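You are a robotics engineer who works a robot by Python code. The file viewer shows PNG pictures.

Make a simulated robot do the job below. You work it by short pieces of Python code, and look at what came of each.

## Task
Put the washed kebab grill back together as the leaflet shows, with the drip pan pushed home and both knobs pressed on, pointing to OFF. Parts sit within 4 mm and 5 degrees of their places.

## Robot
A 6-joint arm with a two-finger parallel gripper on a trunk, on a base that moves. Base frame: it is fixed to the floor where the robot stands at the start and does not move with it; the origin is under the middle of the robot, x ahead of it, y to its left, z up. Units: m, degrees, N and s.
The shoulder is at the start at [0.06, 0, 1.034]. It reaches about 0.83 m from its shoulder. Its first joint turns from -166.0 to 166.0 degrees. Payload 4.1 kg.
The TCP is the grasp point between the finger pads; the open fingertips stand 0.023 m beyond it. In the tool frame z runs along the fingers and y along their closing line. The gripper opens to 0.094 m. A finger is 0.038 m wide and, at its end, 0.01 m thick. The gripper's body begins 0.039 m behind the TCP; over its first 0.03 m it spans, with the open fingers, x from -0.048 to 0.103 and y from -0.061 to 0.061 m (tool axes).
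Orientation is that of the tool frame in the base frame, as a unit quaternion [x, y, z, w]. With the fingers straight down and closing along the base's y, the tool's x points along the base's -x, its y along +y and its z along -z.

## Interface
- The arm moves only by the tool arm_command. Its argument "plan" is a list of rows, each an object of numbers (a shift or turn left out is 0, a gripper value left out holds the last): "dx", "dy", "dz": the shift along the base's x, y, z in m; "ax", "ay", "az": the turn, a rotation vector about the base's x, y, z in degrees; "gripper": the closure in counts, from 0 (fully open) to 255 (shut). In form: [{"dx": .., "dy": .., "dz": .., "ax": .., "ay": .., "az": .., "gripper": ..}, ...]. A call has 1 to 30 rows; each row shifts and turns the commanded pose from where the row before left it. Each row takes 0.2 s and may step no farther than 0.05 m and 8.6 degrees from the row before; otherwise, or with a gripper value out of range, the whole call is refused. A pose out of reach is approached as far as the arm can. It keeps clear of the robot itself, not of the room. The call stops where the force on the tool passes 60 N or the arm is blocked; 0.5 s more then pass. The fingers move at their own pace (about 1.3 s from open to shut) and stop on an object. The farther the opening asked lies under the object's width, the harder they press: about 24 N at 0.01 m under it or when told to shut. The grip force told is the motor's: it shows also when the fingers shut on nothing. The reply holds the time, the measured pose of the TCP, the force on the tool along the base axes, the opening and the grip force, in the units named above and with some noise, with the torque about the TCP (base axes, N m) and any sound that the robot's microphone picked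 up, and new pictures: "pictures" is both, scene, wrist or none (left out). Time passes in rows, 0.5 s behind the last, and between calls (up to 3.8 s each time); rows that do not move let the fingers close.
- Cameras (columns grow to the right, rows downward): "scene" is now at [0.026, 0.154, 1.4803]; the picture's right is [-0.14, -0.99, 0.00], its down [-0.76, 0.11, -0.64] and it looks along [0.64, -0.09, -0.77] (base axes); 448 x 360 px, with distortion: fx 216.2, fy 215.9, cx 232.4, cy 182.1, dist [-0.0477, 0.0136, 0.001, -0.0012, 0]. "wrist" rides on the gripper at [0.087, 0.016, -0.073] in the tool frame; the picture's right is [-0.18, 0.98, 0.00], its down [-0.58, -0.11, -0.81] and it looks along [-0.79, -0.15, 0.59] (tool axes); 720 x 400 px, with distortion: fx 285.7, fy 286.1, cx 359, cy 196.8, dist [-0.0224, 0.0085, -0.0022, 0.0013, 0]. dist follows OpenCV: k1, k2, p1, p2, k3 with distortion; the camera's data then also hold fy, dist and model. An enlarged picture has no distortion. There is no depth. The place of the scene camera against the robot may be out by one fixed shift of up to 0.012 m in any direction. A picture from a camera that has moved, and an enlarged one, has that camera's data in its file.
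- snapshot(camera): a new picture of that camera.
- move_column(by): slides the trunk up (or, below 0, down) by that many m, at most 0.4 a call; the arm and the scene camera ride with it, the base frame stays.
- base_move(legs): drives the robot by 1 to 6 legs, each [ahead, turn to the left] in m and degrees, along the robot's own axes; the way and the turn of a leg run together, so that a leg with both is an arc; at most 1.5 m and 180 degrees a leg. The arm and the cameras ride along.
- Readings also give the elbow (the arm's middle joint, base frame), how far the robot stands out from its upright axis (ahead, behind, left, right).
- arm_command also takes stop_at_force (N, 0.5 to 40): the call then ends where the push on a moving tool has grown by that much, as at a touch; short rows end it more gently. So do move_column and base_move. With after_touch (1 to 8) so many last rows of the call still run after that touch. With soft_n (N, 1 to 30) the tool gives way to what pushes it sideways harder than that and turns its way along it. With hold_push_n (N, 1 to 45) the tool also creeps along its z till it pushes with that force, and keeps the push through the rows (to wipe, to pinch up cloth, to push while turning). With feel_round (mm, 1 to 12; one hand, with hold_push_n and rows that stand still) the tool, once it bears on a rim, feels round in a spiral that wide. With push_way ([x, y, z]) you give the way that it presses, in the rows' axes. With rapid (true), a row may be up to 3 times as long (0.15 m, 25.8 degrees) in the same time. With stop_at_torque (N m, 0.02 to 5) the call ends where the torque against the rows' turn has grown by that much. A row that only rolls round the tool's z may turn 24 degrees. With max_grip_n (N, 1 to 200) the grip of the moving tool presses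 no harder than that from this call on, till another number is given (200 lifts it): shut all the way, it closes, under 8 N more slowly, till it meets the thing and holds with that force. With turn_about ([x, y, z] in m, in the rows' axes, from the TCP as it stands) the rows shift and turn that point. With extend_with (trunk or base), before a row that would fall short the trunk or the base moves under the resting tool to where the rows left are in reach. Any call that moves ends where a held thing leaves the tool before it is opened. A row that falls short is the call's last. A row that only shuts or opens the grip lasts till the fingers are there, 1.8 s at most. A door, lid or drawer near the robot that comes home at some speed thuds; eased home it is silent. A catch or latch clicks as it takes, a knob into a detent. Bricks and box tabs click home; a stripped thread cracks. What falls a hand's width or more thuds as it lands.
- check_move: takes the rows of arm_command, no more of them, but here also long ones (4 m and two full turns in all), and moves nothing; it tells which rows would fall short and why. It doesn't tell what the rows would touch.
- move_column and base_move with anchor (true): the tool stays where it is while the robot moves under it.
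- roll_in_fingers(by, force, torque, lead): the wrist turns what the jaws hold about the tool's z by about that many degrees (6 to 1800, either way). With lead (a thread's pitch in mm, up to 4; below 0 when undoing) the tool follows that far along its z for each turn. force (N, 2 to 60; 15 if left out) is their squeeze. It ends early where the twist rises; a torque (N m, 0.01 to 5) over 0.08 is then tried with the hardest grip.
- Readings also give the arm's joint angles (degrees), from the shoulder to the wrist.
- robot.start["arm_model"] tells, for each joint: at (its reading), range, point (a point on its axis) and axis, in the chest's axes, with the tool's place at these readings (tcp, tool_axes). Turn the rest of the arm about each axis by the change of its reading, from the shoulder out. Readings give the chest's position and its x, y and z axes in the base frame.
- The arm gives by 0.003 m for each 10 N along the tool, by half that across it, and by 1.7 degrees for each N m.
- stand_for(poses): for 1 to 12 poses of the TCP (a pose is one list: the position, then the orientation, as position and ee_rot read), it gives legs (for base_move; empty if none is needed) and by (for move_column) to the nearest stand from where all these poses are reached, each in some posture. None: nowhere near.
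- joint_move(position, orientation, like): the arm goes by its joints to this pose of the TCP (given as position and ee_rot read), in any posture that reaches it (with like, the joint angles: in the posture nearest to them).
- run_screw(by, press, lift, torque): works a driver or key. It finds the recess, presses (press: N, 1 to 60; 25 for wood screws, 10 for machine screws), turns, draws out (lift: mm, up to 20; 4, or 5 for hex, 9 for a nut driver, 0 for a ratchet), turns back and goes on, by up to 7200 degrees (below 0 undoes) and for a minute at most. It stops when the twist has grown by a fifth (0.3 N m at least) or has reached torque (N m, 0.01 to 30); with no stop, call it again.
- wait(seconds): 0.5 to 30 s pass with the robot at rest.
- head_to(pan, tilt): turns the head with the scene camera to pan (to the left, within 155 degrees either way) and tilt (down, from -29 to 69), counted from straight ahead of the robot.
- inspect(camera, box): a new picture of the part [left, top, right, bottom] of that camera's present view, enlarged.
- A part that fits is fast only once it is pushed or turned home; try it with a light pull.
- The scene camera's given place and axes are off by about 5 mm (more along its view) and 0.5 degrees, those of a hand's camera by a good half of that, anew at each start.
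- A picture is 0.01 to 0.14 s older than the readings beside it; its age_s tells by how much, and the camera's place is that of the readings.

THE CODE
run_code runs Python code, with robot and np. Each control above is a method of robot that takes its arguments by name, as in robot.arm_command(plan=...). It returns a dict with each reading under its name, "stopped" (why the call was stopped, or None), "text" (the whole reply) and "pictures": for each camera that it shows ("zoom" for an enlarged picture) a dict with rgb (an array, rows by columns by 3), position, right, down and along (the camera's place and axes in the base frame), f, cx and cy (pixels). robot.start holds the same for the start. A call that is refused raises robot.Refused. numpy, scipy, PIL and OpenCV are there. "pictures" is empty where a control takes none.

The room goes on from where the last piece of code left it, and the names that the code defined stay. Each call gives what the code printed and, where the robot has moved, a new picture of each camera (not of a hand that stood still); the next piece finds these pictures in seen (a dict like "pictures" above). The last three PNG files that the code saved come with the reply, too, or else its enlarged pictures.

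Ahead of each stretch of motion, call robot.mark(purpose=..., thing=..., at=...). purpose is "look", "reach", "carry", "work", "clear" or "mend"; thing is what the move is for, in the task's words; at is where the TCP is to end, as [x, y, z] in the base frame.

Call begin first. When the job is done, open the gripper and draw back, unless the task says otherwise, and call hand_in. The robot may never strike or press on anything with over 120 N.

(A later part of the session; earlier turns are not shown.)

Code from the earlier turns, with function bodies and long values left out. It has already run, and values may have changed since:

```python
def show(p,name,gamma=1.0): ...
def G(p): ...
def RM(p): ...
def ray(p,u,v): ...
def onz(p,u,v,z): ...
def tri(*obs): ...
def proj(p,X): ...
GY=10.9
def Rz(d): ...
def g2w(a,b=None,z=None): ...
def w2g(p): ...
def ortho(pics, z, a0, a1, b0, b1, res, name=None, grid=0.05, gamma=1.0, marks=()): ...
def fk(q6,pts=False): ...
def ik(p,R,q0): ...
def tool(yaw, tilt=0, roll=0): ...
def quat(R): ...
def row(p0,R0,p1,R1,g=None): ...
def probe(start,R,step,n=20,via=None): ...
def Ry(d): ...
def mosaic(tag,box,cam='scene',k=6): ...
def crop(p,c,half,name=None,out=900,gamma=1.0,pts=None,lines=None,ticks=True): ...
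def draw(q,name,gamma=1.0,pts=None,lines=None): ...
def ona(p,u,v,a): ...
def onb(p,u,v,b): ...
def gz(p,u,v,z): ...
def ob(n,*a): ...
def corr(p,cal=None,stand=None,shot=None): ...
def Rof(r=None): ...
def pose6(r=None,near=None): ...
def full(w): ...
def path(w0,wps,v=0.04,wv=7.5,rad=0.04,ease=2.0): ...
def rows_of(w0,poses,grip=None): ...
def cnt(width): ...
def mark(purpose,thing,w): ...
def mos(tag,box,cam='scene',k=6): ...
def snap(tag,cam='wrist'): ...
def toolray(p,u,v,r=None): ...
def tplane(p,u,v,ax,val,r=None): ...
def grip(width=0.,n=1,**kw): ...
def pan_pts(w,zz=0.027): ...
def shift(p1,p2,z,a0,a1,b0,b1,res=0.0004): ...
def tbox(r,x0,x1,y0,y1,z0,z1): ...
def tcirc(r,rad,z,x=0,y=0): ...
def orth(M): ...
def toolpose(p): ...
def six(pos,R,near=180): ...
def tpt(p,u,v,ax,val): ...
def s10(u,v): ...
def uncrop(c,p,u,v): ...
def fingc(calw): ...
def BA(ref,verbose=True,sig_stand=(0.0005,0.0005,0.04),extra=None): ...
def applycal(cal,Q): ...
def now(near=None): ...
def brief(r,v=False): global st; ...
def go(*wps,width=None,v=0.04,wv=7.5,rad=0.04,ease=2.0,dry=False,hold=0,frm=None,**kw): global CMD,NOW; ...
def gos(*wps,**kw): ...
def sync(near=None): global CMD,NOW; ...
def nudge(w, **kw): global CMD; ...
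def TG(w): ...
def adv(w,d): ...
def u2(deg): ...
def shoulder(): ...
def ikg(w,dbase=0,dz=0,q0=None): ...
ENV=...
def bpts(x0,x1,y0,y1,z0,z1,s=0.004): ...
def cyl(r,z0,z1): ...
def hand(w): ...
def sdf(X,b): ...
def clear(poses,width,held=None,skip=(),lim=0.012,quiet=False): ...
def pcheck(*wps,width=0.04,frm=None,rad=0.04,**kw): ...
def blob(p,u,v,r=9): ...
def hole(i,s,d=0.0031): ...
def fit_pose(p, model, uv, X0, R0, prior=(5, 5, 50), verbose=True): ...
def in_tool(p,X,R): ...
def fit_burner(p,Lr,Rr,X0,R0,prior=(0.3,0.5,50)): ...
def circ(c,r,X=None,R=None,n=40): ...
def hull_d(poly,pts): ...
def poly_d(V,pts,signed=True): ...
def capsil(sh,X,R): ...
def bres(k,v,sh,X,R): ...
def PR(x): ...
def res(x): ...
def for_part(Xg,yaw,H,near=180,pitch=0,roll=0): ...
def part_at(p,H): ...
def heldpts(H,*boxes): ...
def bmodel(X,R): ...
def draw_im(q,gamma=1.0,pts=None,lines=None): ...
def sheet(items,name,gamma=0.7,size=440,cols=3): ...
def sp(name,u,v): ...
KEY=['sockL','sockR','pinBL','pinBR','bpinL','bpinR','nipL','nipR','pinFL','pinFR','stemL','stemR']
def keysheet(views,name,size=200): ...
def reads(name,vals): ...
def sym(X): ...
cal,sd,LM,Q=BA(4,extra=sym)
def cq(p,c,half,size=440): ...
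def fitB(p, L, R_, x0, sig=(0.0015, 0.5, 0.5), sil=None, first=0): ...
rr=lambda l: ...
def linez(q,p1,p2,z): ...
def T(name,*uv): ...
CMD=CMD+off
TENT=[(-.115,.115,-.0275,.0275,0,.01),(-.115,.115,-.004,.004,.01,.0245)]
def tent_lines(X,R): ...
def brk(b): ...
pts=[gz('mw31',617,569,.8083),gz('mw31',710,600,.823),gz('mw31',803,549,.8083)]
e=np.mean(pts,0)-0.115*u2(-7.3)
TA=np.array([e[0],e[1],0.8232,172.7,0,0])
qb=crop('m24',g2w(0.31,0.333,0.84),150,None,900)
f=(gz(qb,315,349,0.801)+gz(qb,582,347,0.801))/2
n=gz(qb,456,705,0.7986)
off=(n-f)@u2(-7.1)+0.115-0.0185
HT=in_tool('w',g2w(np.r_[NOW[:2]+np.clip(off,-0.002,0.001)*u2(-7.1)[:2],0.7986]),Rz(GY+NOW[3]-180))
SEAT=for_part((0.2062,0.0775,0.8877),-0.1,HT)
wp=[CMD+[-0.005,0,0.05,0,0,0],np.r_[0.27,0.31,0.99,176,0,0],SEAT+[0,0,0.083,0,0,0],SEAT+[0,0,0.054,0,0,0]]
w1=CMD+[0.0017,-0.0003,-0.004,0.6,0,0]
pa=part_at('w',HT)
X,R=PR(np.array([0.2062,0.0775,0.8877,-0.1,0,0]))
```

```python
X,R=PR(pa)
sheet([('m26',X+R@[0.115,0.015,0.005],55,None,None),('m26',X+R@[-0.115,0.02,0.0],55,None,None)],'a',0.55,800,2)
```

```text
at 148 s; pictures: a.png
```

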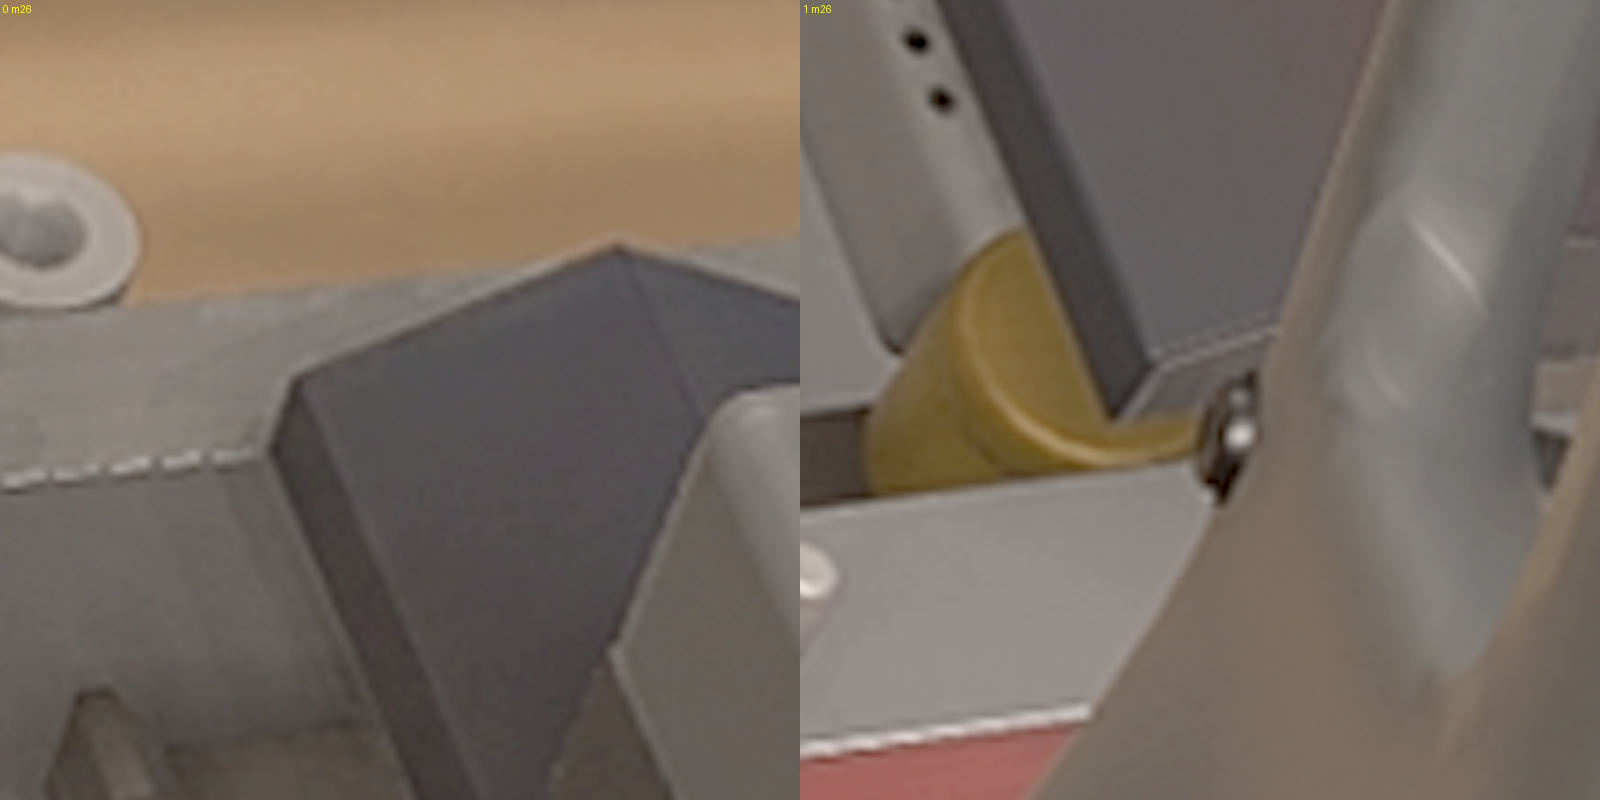

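```python
print(gz(*sp('a',267,452),0.9335),gz(*sp('a',1113,424),0.9345),'sock',gz(*sp('a',40,230),0.9329),w2g(LM['sockL']))
b_err=(gz(*sp('a',267,452),0.9335)[1]+gz(*sp('a',1113,424),0.9345)[1])/2-0.0275-(gz(*sp('a',40,230),0.9329)[1]-w2g(LM['sockL'])[1])-0.0775; print(b_err)
w1=CMD+[-0.0021,-np.clip(b_err,-0.002,0.002),0.0005,0,0,0]
go(w1,w1+[0,0,-0.052,0,0,0],v=0.004,rad=0.0005,ease=0,stop_at_force=4)
snap('w'); pa=part_at('w',HT); print(pa)
mos('m26',[260,160,400,280]); X,R=PR(np.array([0.2062,0.0775,0.8877,-0.1,0,0]))
crop('m26',g2w(0.2,0.07,0.9),260,'b',1000,0.6,lines=tent_lines(X,R))
```

```text
[0.3227 0.1047 0.9335] [0.0917 0.1055 0.9345] sock [0.3531 0.1172 0.9329] [0.3537 0.1171 0.9329]
4.3930693445784486e-05
t 151.6 | F [-0.1, 0.2, -1.8] T [0.03, 0.0, 0.02] open 0.0558 grip 24.1 | base [-0.2099  0.2686] h -0.1 z 1.1449 q [28.3, 36.8, 115.4, -0.4, 27.8, -27.8]
   >> stops so far: 1, the hardest at 68 N
   >> stopped in row 14: the force on the tool changed by as much as was asked; the commanded pose now lies on the row's line, as far along as the tool got
   at [  0.2067   0.078    0.9132 179.8965   0.1129   0.0742] err mm [ 1.2 -0.6  4.3]
[ 0.2059  0.0781  0.8886 -0.1033  0.3775  0.0308]
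at 152 s; pictures: scene, wrist, b.png
```

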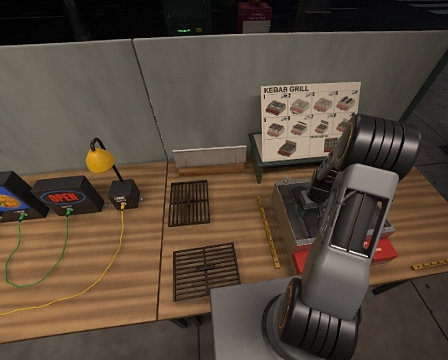

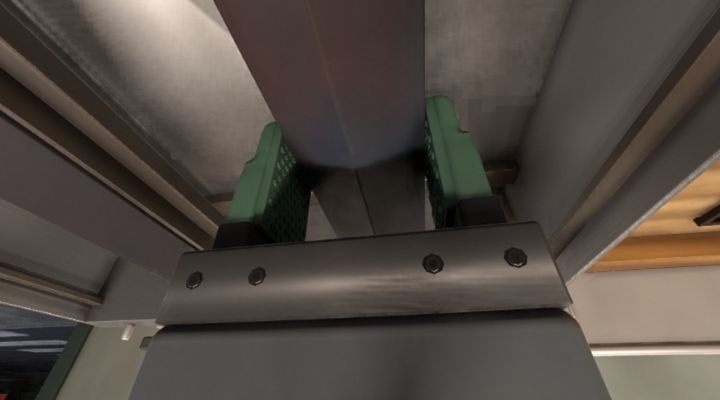

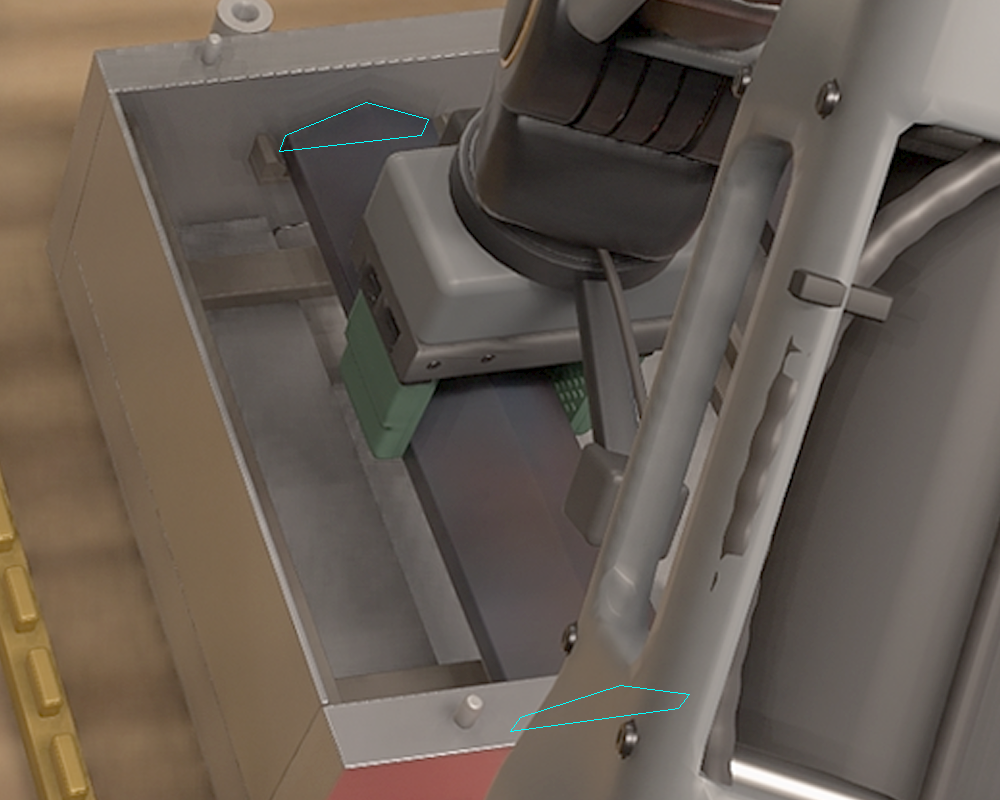

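```python
ENV['tentL']=(0.09,0.322,0.05,0.105,0.887,0.898);ENV['tentLr']=(0.09,0.322,0.072,0.083,0.887,0.913)
GBp=np.array([0.3853,0.5364,0.832,178.85,0,0])
mark('clear','heat tent',CMD+[0,0,0.1,0,0,0])
grip(0.068)
mark('reach','grate',GBp)
wp=[CMD+[0,0,0.075,0,0,0],np.r_[0.33,0.40,0.985,179,0,0],GBp+[0,0,0.10,0,0,0],GBp+[0,0,0.05,0,0,0]]
pcheck(*wp,GBp,width=0.04,rad=0.03,skip=('tentL',))
gos(*wp,width=lambda u:0.068-0.032*min(1,max(0,u*3-1)),rad=0.03)
mos('mw34',[0,0,720,270],'wrist',3); mos('m27',[250,160,410,280])
def grate_lines(X,R): return [np.array([[a,b,0.008] for a,b in ((-.1145,-.0852),(.1145,-.0852),(.1145,.0852),(-.1145,.0852),(-.1145,-.0852))])@R.T+X,np.array([[a,b,0.025] for a,b in ((-.035,-.006),(.035,-.006),(.035,.006),(-.035,.006),(-.035,-.006))])@R.T+X]
X,R=PR(np.r_[GBp[:2],0.7986,-1.15,0,0])
crop('mw34',(1080,400),(1100,420),'a',1800,0.5,lines=grate_lines(X,R))
crop('m27',g2w(0.2,0.0,0.9),290,'b',1100,0.6,lines=tent_lines(*PR(np.array([0.2062,0.0775,0.8877,-0.1,0,0])))+tent_lines(*PR(np.array([0.2062,-0.0825,0.8877,-0.1,0,0]))))
```

```text
t 152.4 | F [-1.0, 0.5, 0.0] T [-0.03, -0.02, 0.0] open 0.0675 grip 0.1 | base [-0.2099  0.2686] h -0.1 z 1.145 q [28.3, 36.9, 115.3, -0.4, 27.8, -28.2]
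   >> mean force: [-0.15, 0.17, -0.66]
   >> stops so far: 1, the hardest at 68 N
clearance mm: [('finger', 'grateB', np.float64(1.0), [0.385, 0.536, 0.832]), ('finger', 'table', np.float64(10.4), [0.385, 0.536, 0.832])]
18 rows; every row is in reach
t 156.5 | F [0.3, -0.1, -0.9] T [0.02, -0.05, 0.02] open 0.0362 grip 0.0 | base [-0.2099  0.2686] h -0.1 z 1.145 q [-26.3, 68.3, 57.4, 0.2, 54.3, 26.9]
   >> stops so far: 1, the hardest at 68 N
   at [  0.3844   0.5371   0.8814 179.452    0.0785  -0.214 ] err mm [-0.9  0.7 -0.6]
at 157 s; pictures: scene, wrist, a.png, b.png
```

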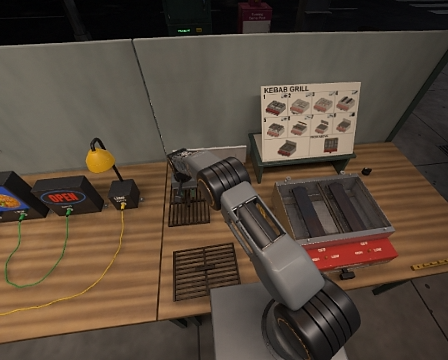

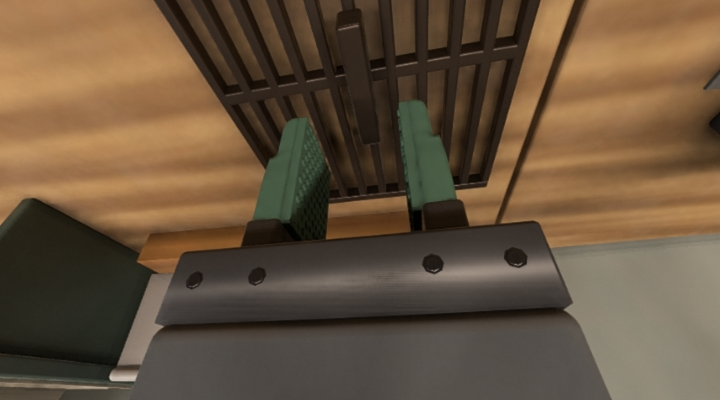

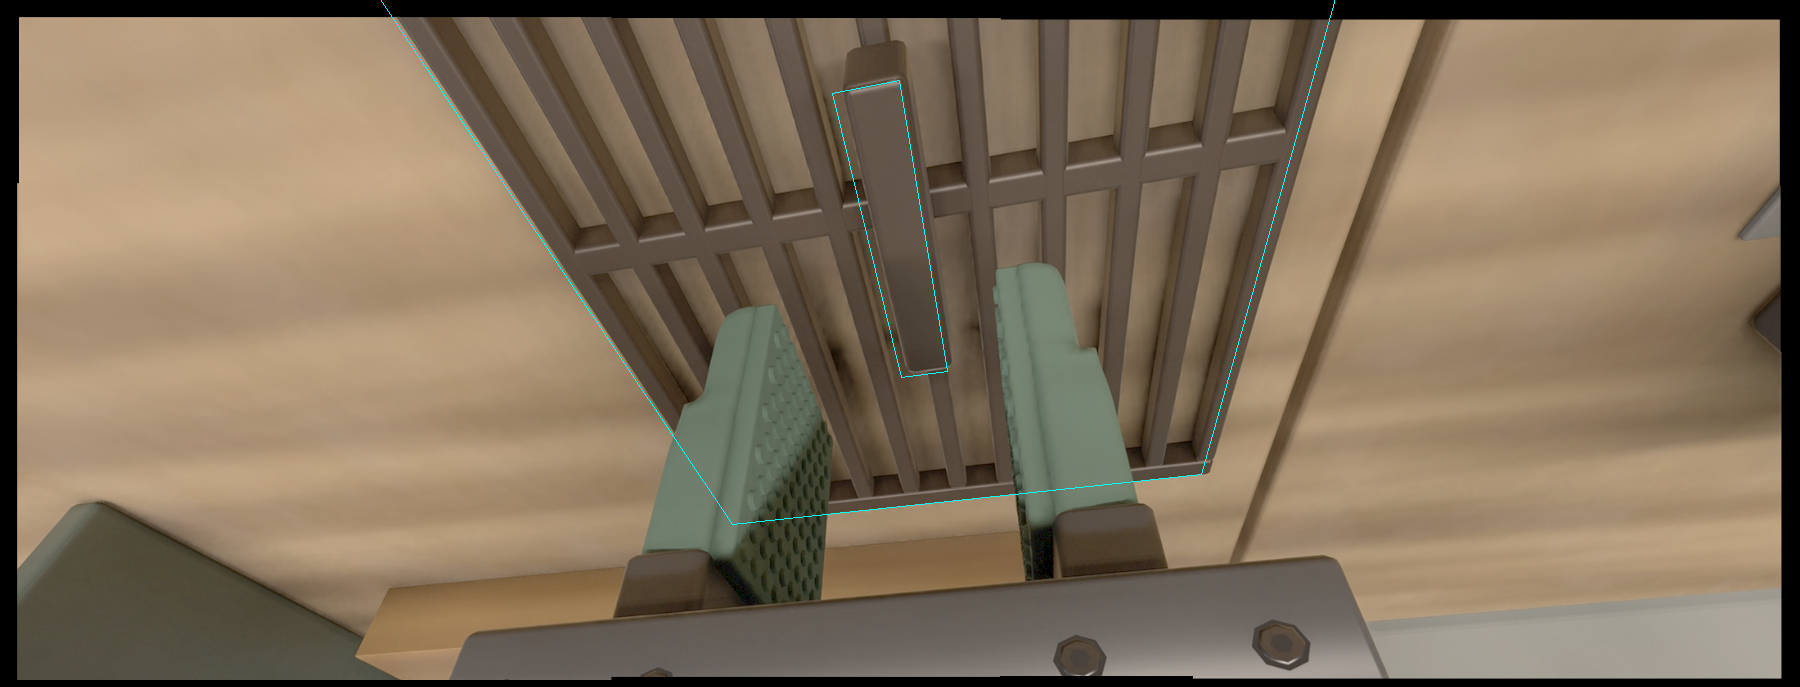

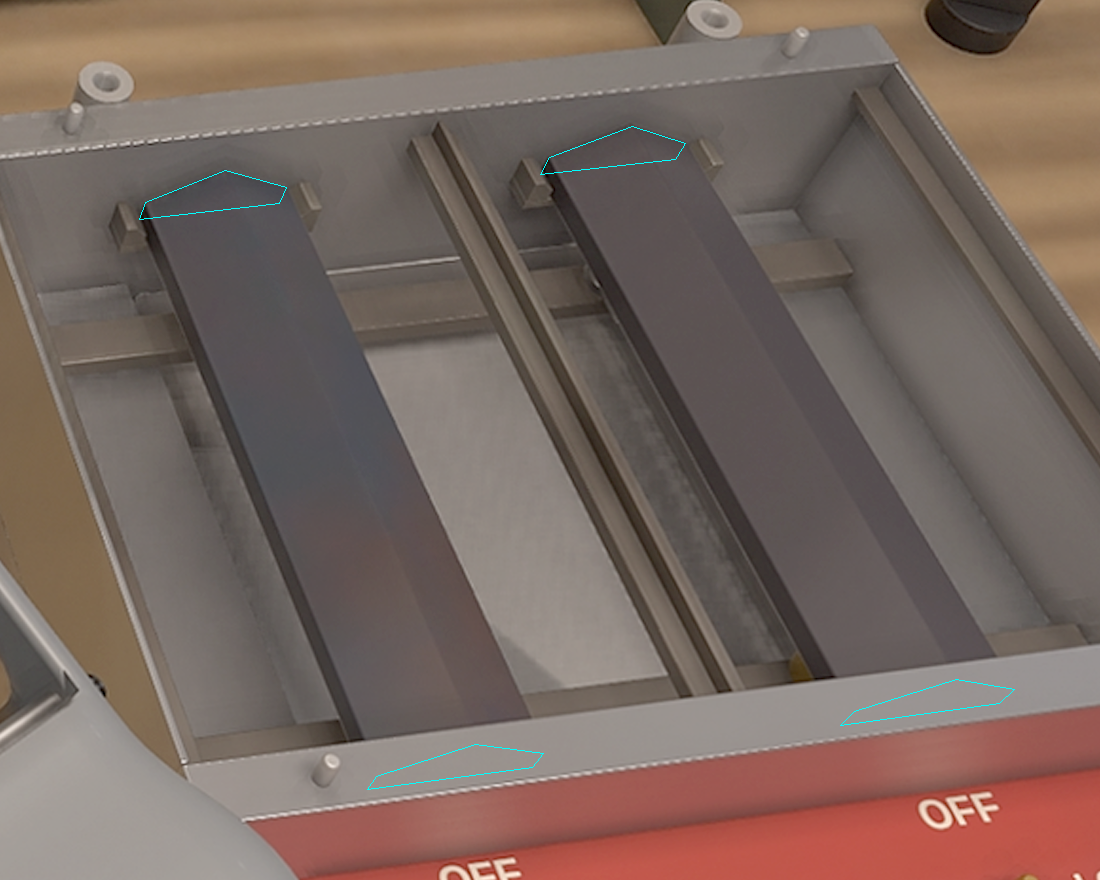

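```python
hn,hf=gz('a',874,87,.8236),gz('a',929,371,.8236); print(hn,hf,linez('a',(401,20),(675,430),.8066),linez('a',(1342,20),(1211,470),.8066))
print('cross',gz('a',580,262,.8066),gz('a',1284,145,.8066))
c=(hn+hf)/2; GBp=np.array([c[0],c[1],0.8325,178.85,0,0]); CMD=NOW.copy(); CMD[4:]=0
go(GBp,v=0.015,ease=1)
grip(0.); mos('mw35',[0,0,720,270],'wrist',3); sync(180)
X,R=PR(np.r_[NOW[:2],0.7986,NOW[3]-180,0,0])
crop('mw35',(1080,400),(1100,420),'a',1800,0.5,lines=grate_lines(X,R))
```

```text
[0.3507 0.5386 0.8236] [0.4192 0.5371 0.8236] (array([0.3292, 0.4535, 0.8066]), array([0.4442, 0.4519, 0.8066]), -0.8) (array([0.3633, 0.6243, 0.8066]), array([0.4992, 0.6219, 0.8066]), -0.98)
cross [0.3826 0.4569 0.8066] [0.3859 0.6194 0.8066]
t 158.0 | F [-0.4, 0.2, -0.2] T [0.04, -0.01, 0.01] open 0.0362 grip 0.0 | base [-0.2099  0.2686] h -0.1 z 1.145 q [-26.4, 74.9, 53.0, 0.2, 52.0, 27.9]
   >> stops so far: 1, the hardest at 68 N
   at [  0.3844   0.539    0.8338 178.4262   0.0645  -0.2043] err mm [-0.5  1.2  1.3]
t 158.9 | F [0.7, -0.2, 0.2] T [-0.09, -0.02, 0.15] open 0.0122 grip 23.8 | base [-0.2099  0.2686] h -0.1 z 1.1449 q [-26.4, 75.0, 52.8, 0.1, 52.1, 27.7]
   >> mean force: [0.15, 0.2, -0.1]
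   >> stops so far: 1, the hardest at 68 N
at 159 s; pictures: scene, wrist, a.png
```

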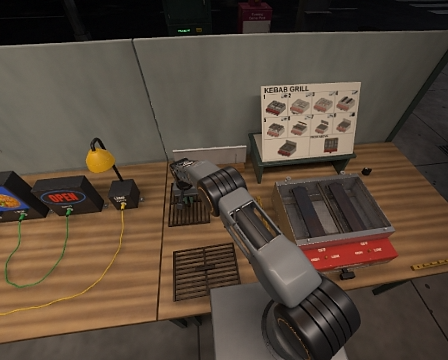

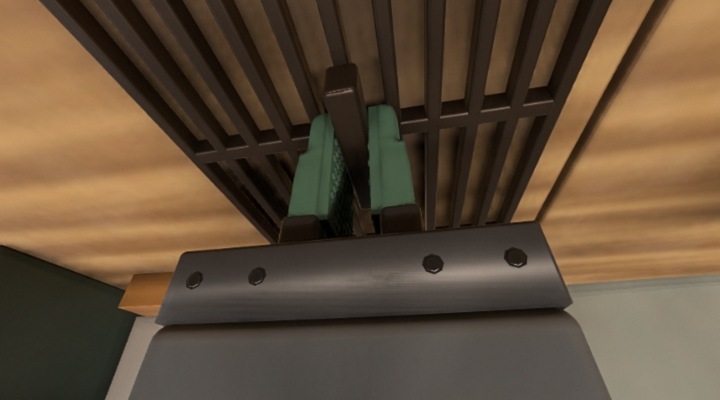

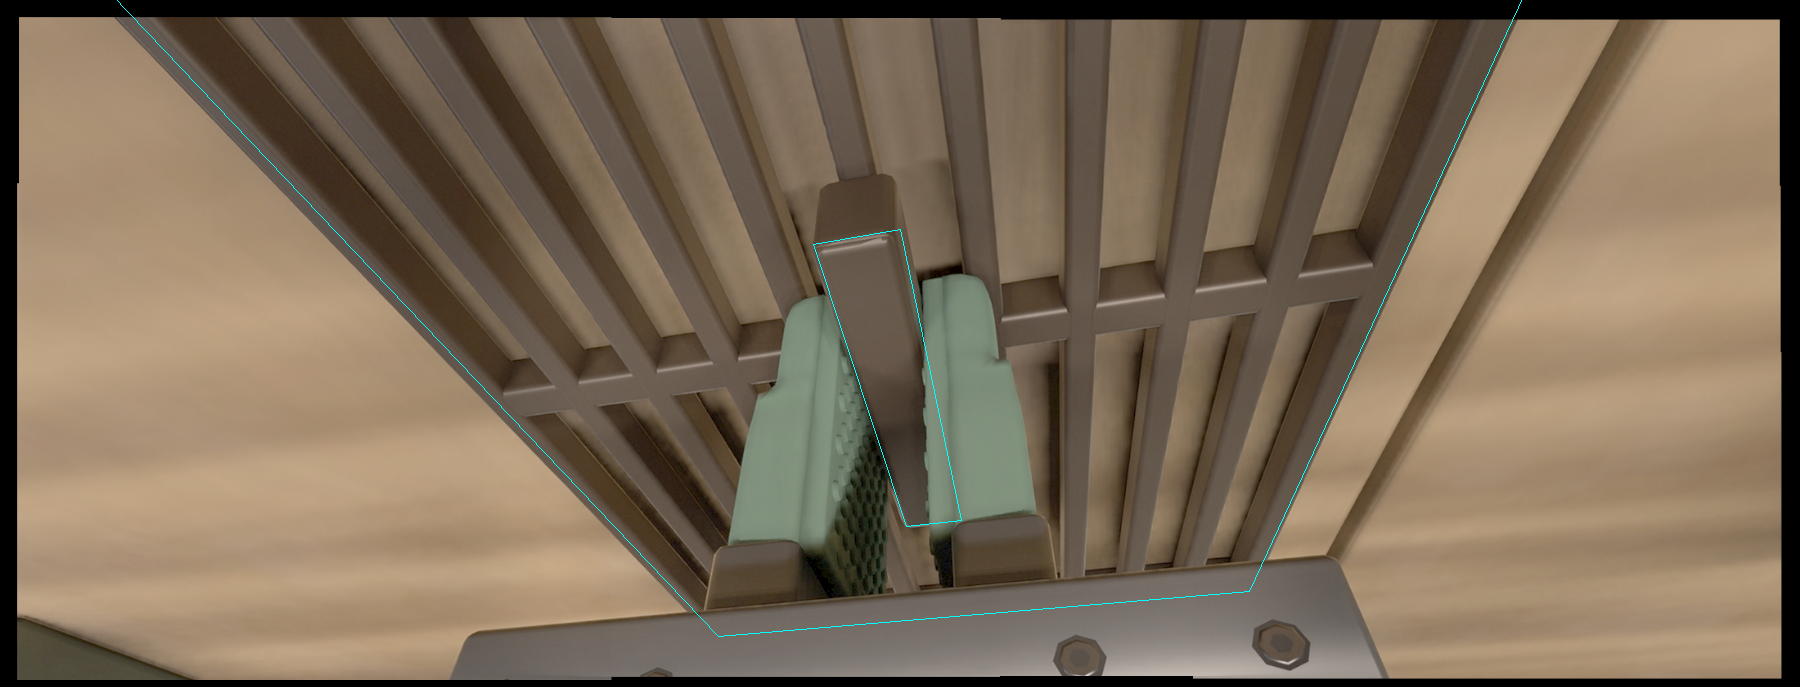

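```python
def grate_fit(q,e1,e2,cn,cf,z0,flip=0):
    for z in np.arange(z0-0.004,z0+0.004,0.0001):
        A,B,a1=linez(q,*e1,z);C,D,a2=linez(q,*e2,z); d=(B-A)/np.linalg.norm(B-A); n=np.array([-d[1],d[0],0])
        if abs(((C+D)/2-(A+B)/2)@n)<0.1705: break
    mid=(A+B+C+D)/4; E,F,a3=linez(q,*cn,z);Gg,H,a4=linez(q,*cf,z); cc=(E+F+Gg+H)/4
    hd=np.degrees(np.arctan2(d[1],d[0]))+(a2-a1)/2; d=u2(hd); c=mid+d*((cc-mid)@d); print('z top',z,'angles',a1,a2,a3,a4,'centre',c,hd)
    return np.r_[c[:2],z-0.008,hd,0,0]
y=grate_fit('a',((117,20),(690,610)),((1520,20),(1267,560)),((505,397),(1372,262)),((525,417),(1360,296)),0.8066)
HG=in_tool('mw35',*PR(y)); print(HG[0])
GRATE=[(-.1145,.1145,-.0852,.0852,0,.008)]
SEAT=for_part((0.2062,-0.0913,0.920),-0.1,HG); print(SEAT)
mark('carry','grate',SEAT); ENV.pop('grateB');ENV.pop('grateBh')
wp=[CMD+[-0.01,0,0.05,0,0,0],np.r_[0.27,0.42,1.005,179.5,0,0],np.r_[0.215,0.1,1.005,179.9,0,0],SEAT+[0,0,0.05,0,0,0],SEAT+[0,0,0.021,0,0,0]]
pcheck(*wp,width=0.012,held=heldpts(HG,*GRATE),rad=0.03)
gos(*wp,v=0.035,rad=0.03,hold=2)
mos('mw36',[0,0,720,290],'wrist',3); mos('m28',[250,160,410,280])
pa=part_at('mw36',HG); print(pa); X,R=PR(pa)
crop('mw36',(1080,420),(1100,440),'a',1800,0.5,lines=grate_lines(X,R),pts=[LM[k] for k in KEY[:4]]); crop('m28',g2w(0.2,-0.06,0.94),260,'b',1000,0.5,lines=grate_lines(X,R),pts=[LM[k] for k in KEY[:4]+KEY[8:]])
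```

```text
z top 0.8078999999999994 angles -0.81 -1.32 -0.63 -0.96 centre [0.3847 0.5382 0.8079] -1.0612193676748682
[ 0.0008 -0.0003  0.0348]
[  0.2069  -0.091    0.9548 179.707   -0.1162  -0.0589]
clearance mm: [('held', 'Rwall', np.float64(8.1), [0.207, -0.091, 0.976]), ('held', 'frontwall', np.float64(8.4), [0.207, -0.091, 0.976]), ('held', 'backwall', np.float64(8.4), [0.207, -0.091, 0.976]), ('held', 'table', np.float64(9.1), [0.384, 0.538, 0.842]), ('held', 'pinBR', np.float64(9.2), [0.207, -0.091, 0.976]), ('held', 'pinFR', np.float64(9.6), [0.207, -0.091, 0.976]), ('held', 'mid', np.float64(12.0), [0.207, -0.091, 0.976])]
27 rows; every row is in reach
t 164.4 | F [-0.8, -1.2, -11.3] T [-0.03, -0.01, -0.01] open 0.0122 grip 23.6 | base [-0.2099  0.2686] h -0.1 z 1.1435 q [45.5, 41.9, 90.2, 0.1, 48.0, -44.9]
   >> mean force: [-0.13, -0.19, -11.01]
   >> stops so far: 1, the hardest at 68 N
   at [  0.2069  -0.0935   0.9752 179.3184  -0.0343  -0.1158] err mm [ 0.  -2.5 -0.5]
[ 0.2061 -0.0938  0.9405 -0.4884  0.0817  0.0572]
at 164 s; pictures: scene, wrist, a.png, b.png
```

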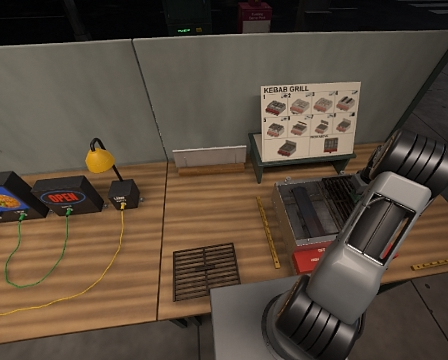

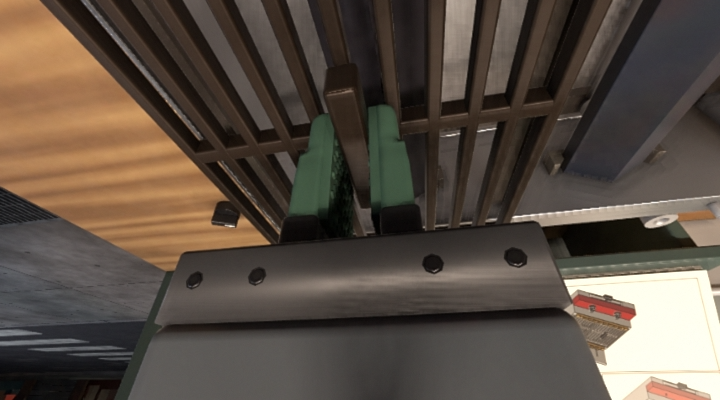

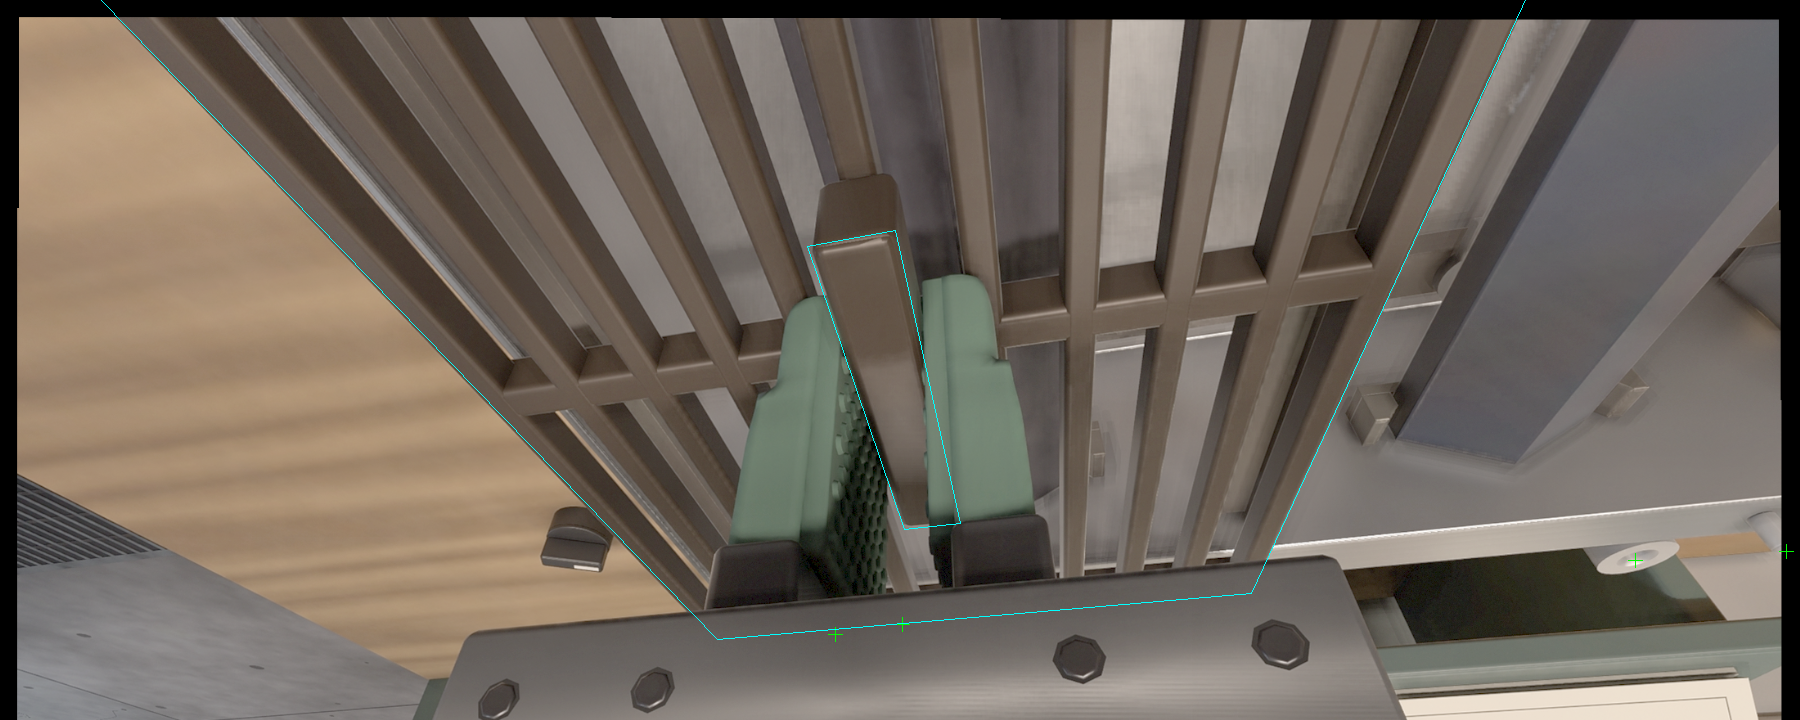

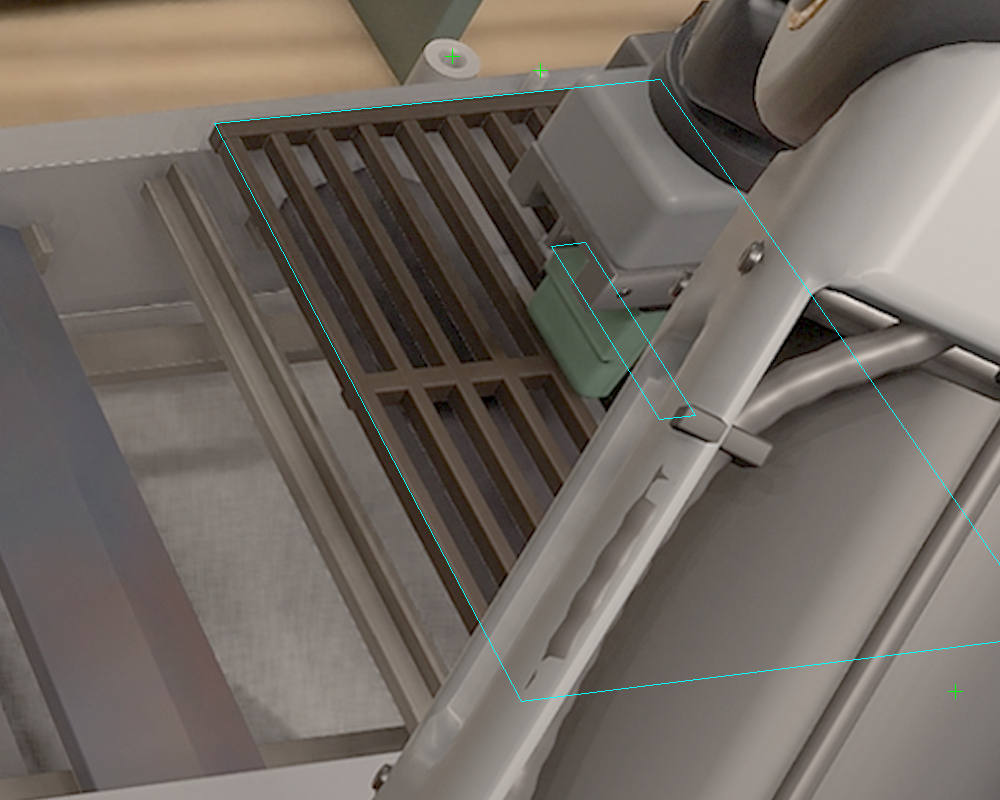

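```python
w1=CMD+[-0.0007,0.0024,-0.002,0.4,0,0]
go(w1,w1+[0,0,-0.023,0,0,0],v=0.003,rad=0.001,ease=0,stop_at_force=7)
mos('mw37',[0,0,720,290],'wrist',3); mos('m29',[290,160,380,250])
pa=part_at('mw37',HG); print(pa); X,R=PR(pa)
crop('mw37',(1080,420),(1100,440),'a',1800,0.5); crop('m29',g2w(0.25,-0.03,0.93),170,'b',1000,0.5)
```

```text
t 166.8 | F [1.5, 0.6, -6.3] T [-0.16, 0.25, -0.07] open 0.0122 grip 23.7 | base [-0.2099  0.2686] h -0.1 z 1.1434 q [45.3, 43.6, 91.0, 0.1, 45.3, -45.2]
   >> stops so far: 1, the hardest at 68 N
   >> stopped in row 9: the force on the tool changed by as much as was asked; the commanded pose now lies on the row's line, as far along as the tool got
   at [  0.2067  -0.0898   0.9565 179.8517  -0.1237  -0.0797] err mm [ 0.5 -1.2  5.7]
[ 0.206  -0.0901  0.9217  0.0448 -0.0076  0.0208]
at 167 s; pictures: scene, wrist, a.png, b.png
```

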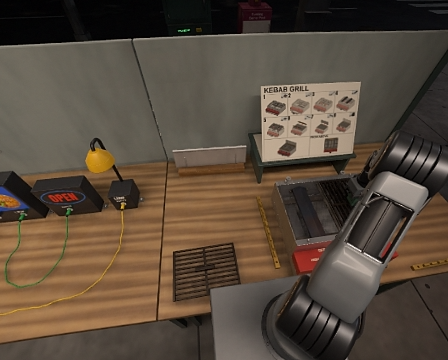

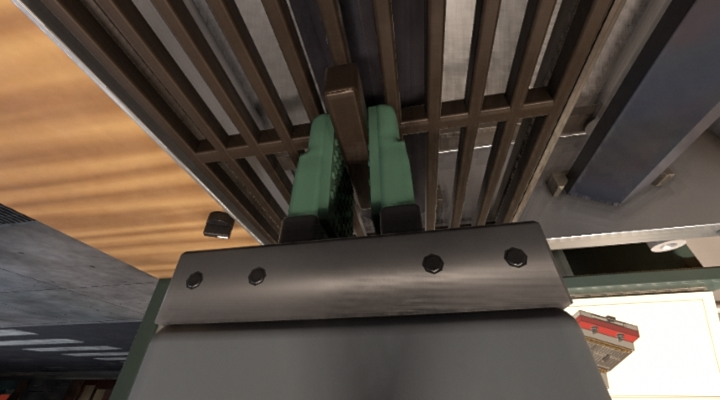

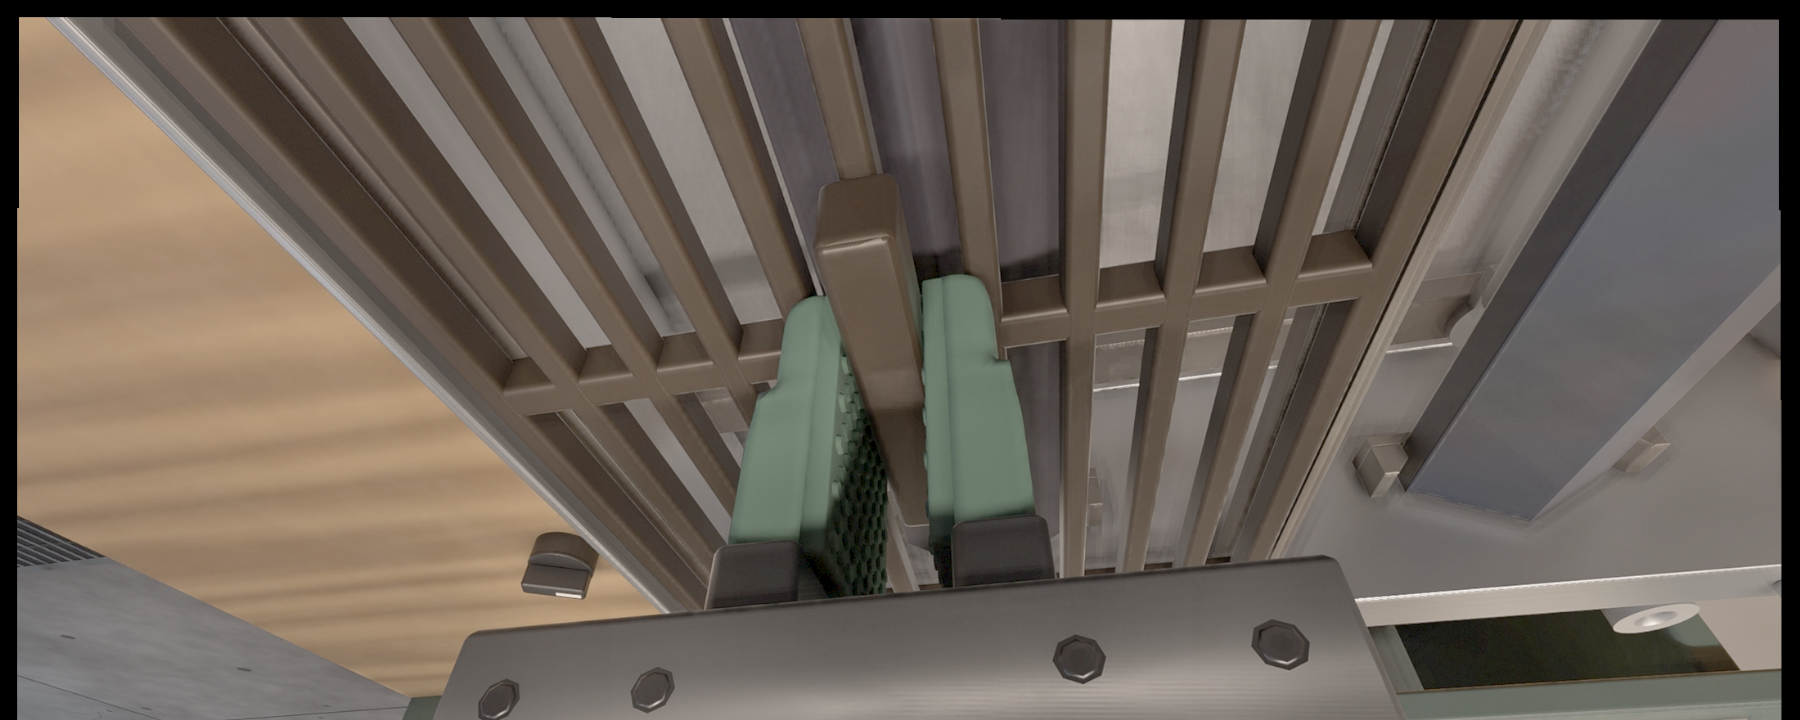

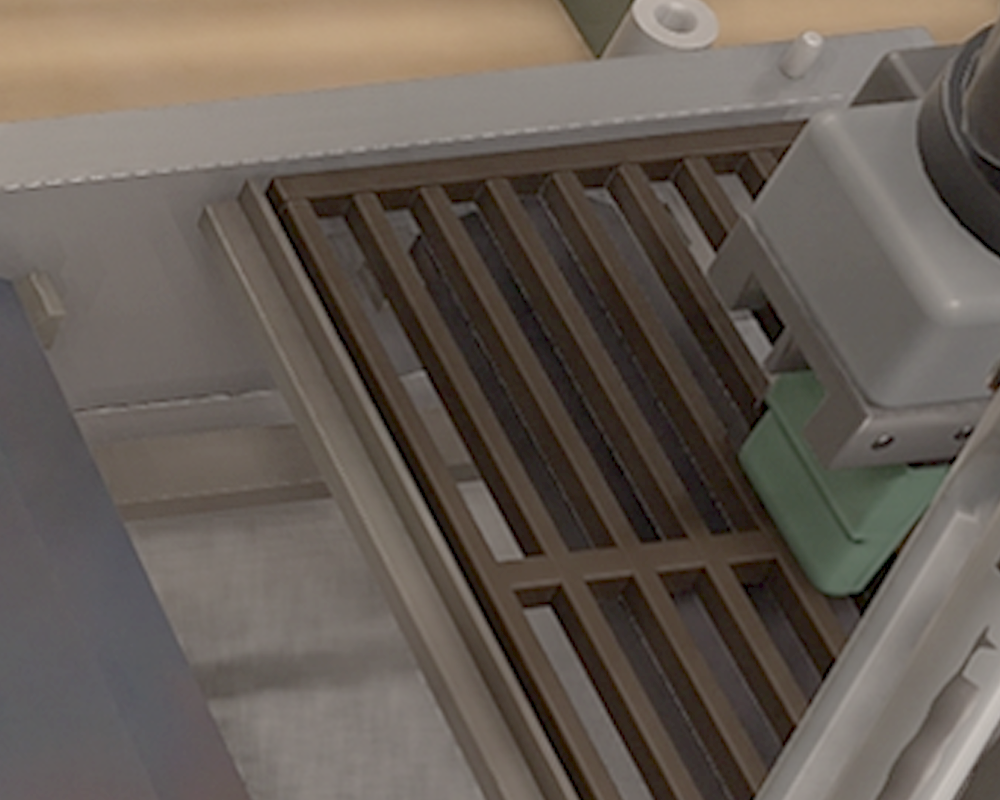

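```python
ENV['grR']=(0.091,0.321,-0.177,-0.005,0.92,0.929);ENV['grRh']=(0.171,0.242,-0.097,-0.084,0.92,0.946)
ENV['block']=(-0.45,-0.03,0.168,0.46,0.88,0.985)
GAp=np.array([0.0786,0.4828,0.8325,271.5,0,0])
mark('clear','grate',CMD+[0,0,0.05,0,0,0])
grip(0.034)
mark('reach','grate',GAp)
wp=[CMD+[0,0,0.05,0,0,0],np.r_[0.19,0.25,1.0,235,0,0],GAp+[0.01,0,0.13,0,0,0],GAp+[0,0,0.05,0,0,0]]
pcheck(*wp,GAp,width=0.034,rad=0.04)
gos(*wp,rad=0.04)
mos('mw38',[0,0,720,270],'wrist',3); mos('m30',[250,160,410,280])
X,R=PR(np.r_[GAp[:2],0.7986,91.5,0,0])
crop('mw38',(1080,400),(1100,420),'a',1800,0.5,lines=grate_lines(X,R))
crop('m30',g2w(0.2,0.0,0.9),290,'b',1100,0.6,lines=grate_lines(*PR(np.array([0.2062,-0.0914,0.9205,-0.1,0,0]))))
```

```text
t 168.0 | F [0.1, 0.2, 0.5] T [-0.01, -0.02, 0.0] open 0.0338 grip 0.0 | base [-0.2099  0.2686] h -0.1 z 1.1436 q [45.3, 43.7, 90.9, 0.1, 45.4, -45.2]
   >> mean force: [0.01, -0.16, -3.08]
   >> stops so far: 1, the hardest at 68 N
clearance mm: [('finger', 'grateA', np.float64(1.5), [0.079, 0.483, 0.832]), ('finger', 'grRh', np.float64(9.7), [0.207, -0.09, 0.964]), ('finger', 'grateAh', np.float64(9.9), [0.079, 0.483, 0.84]), ('finger', 'table', np.float64(10.9), [0.079, 0.483, 0.832])]
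20 rows; every row is in reach
t 172.5 | F [-0.4, 0.5, 0.3] T [0.02, -0.02, -0.01] open 0.0338 grip 0.1 | base [-0.2099  0.2686] h -0.1 z 1.1431 q [-42.8, 34.1, 134.1, -0.7, 11.7, -48.0]
   >> stops so far: 1, the hardest at 68 N
   at [  0.0765   0.4803   0.883  271.6122  -0.0529   0.1667] err mm [-2.1 -2.5  0.5]
at 172 s; pictures: scene, wrist, a.png, b.png
```

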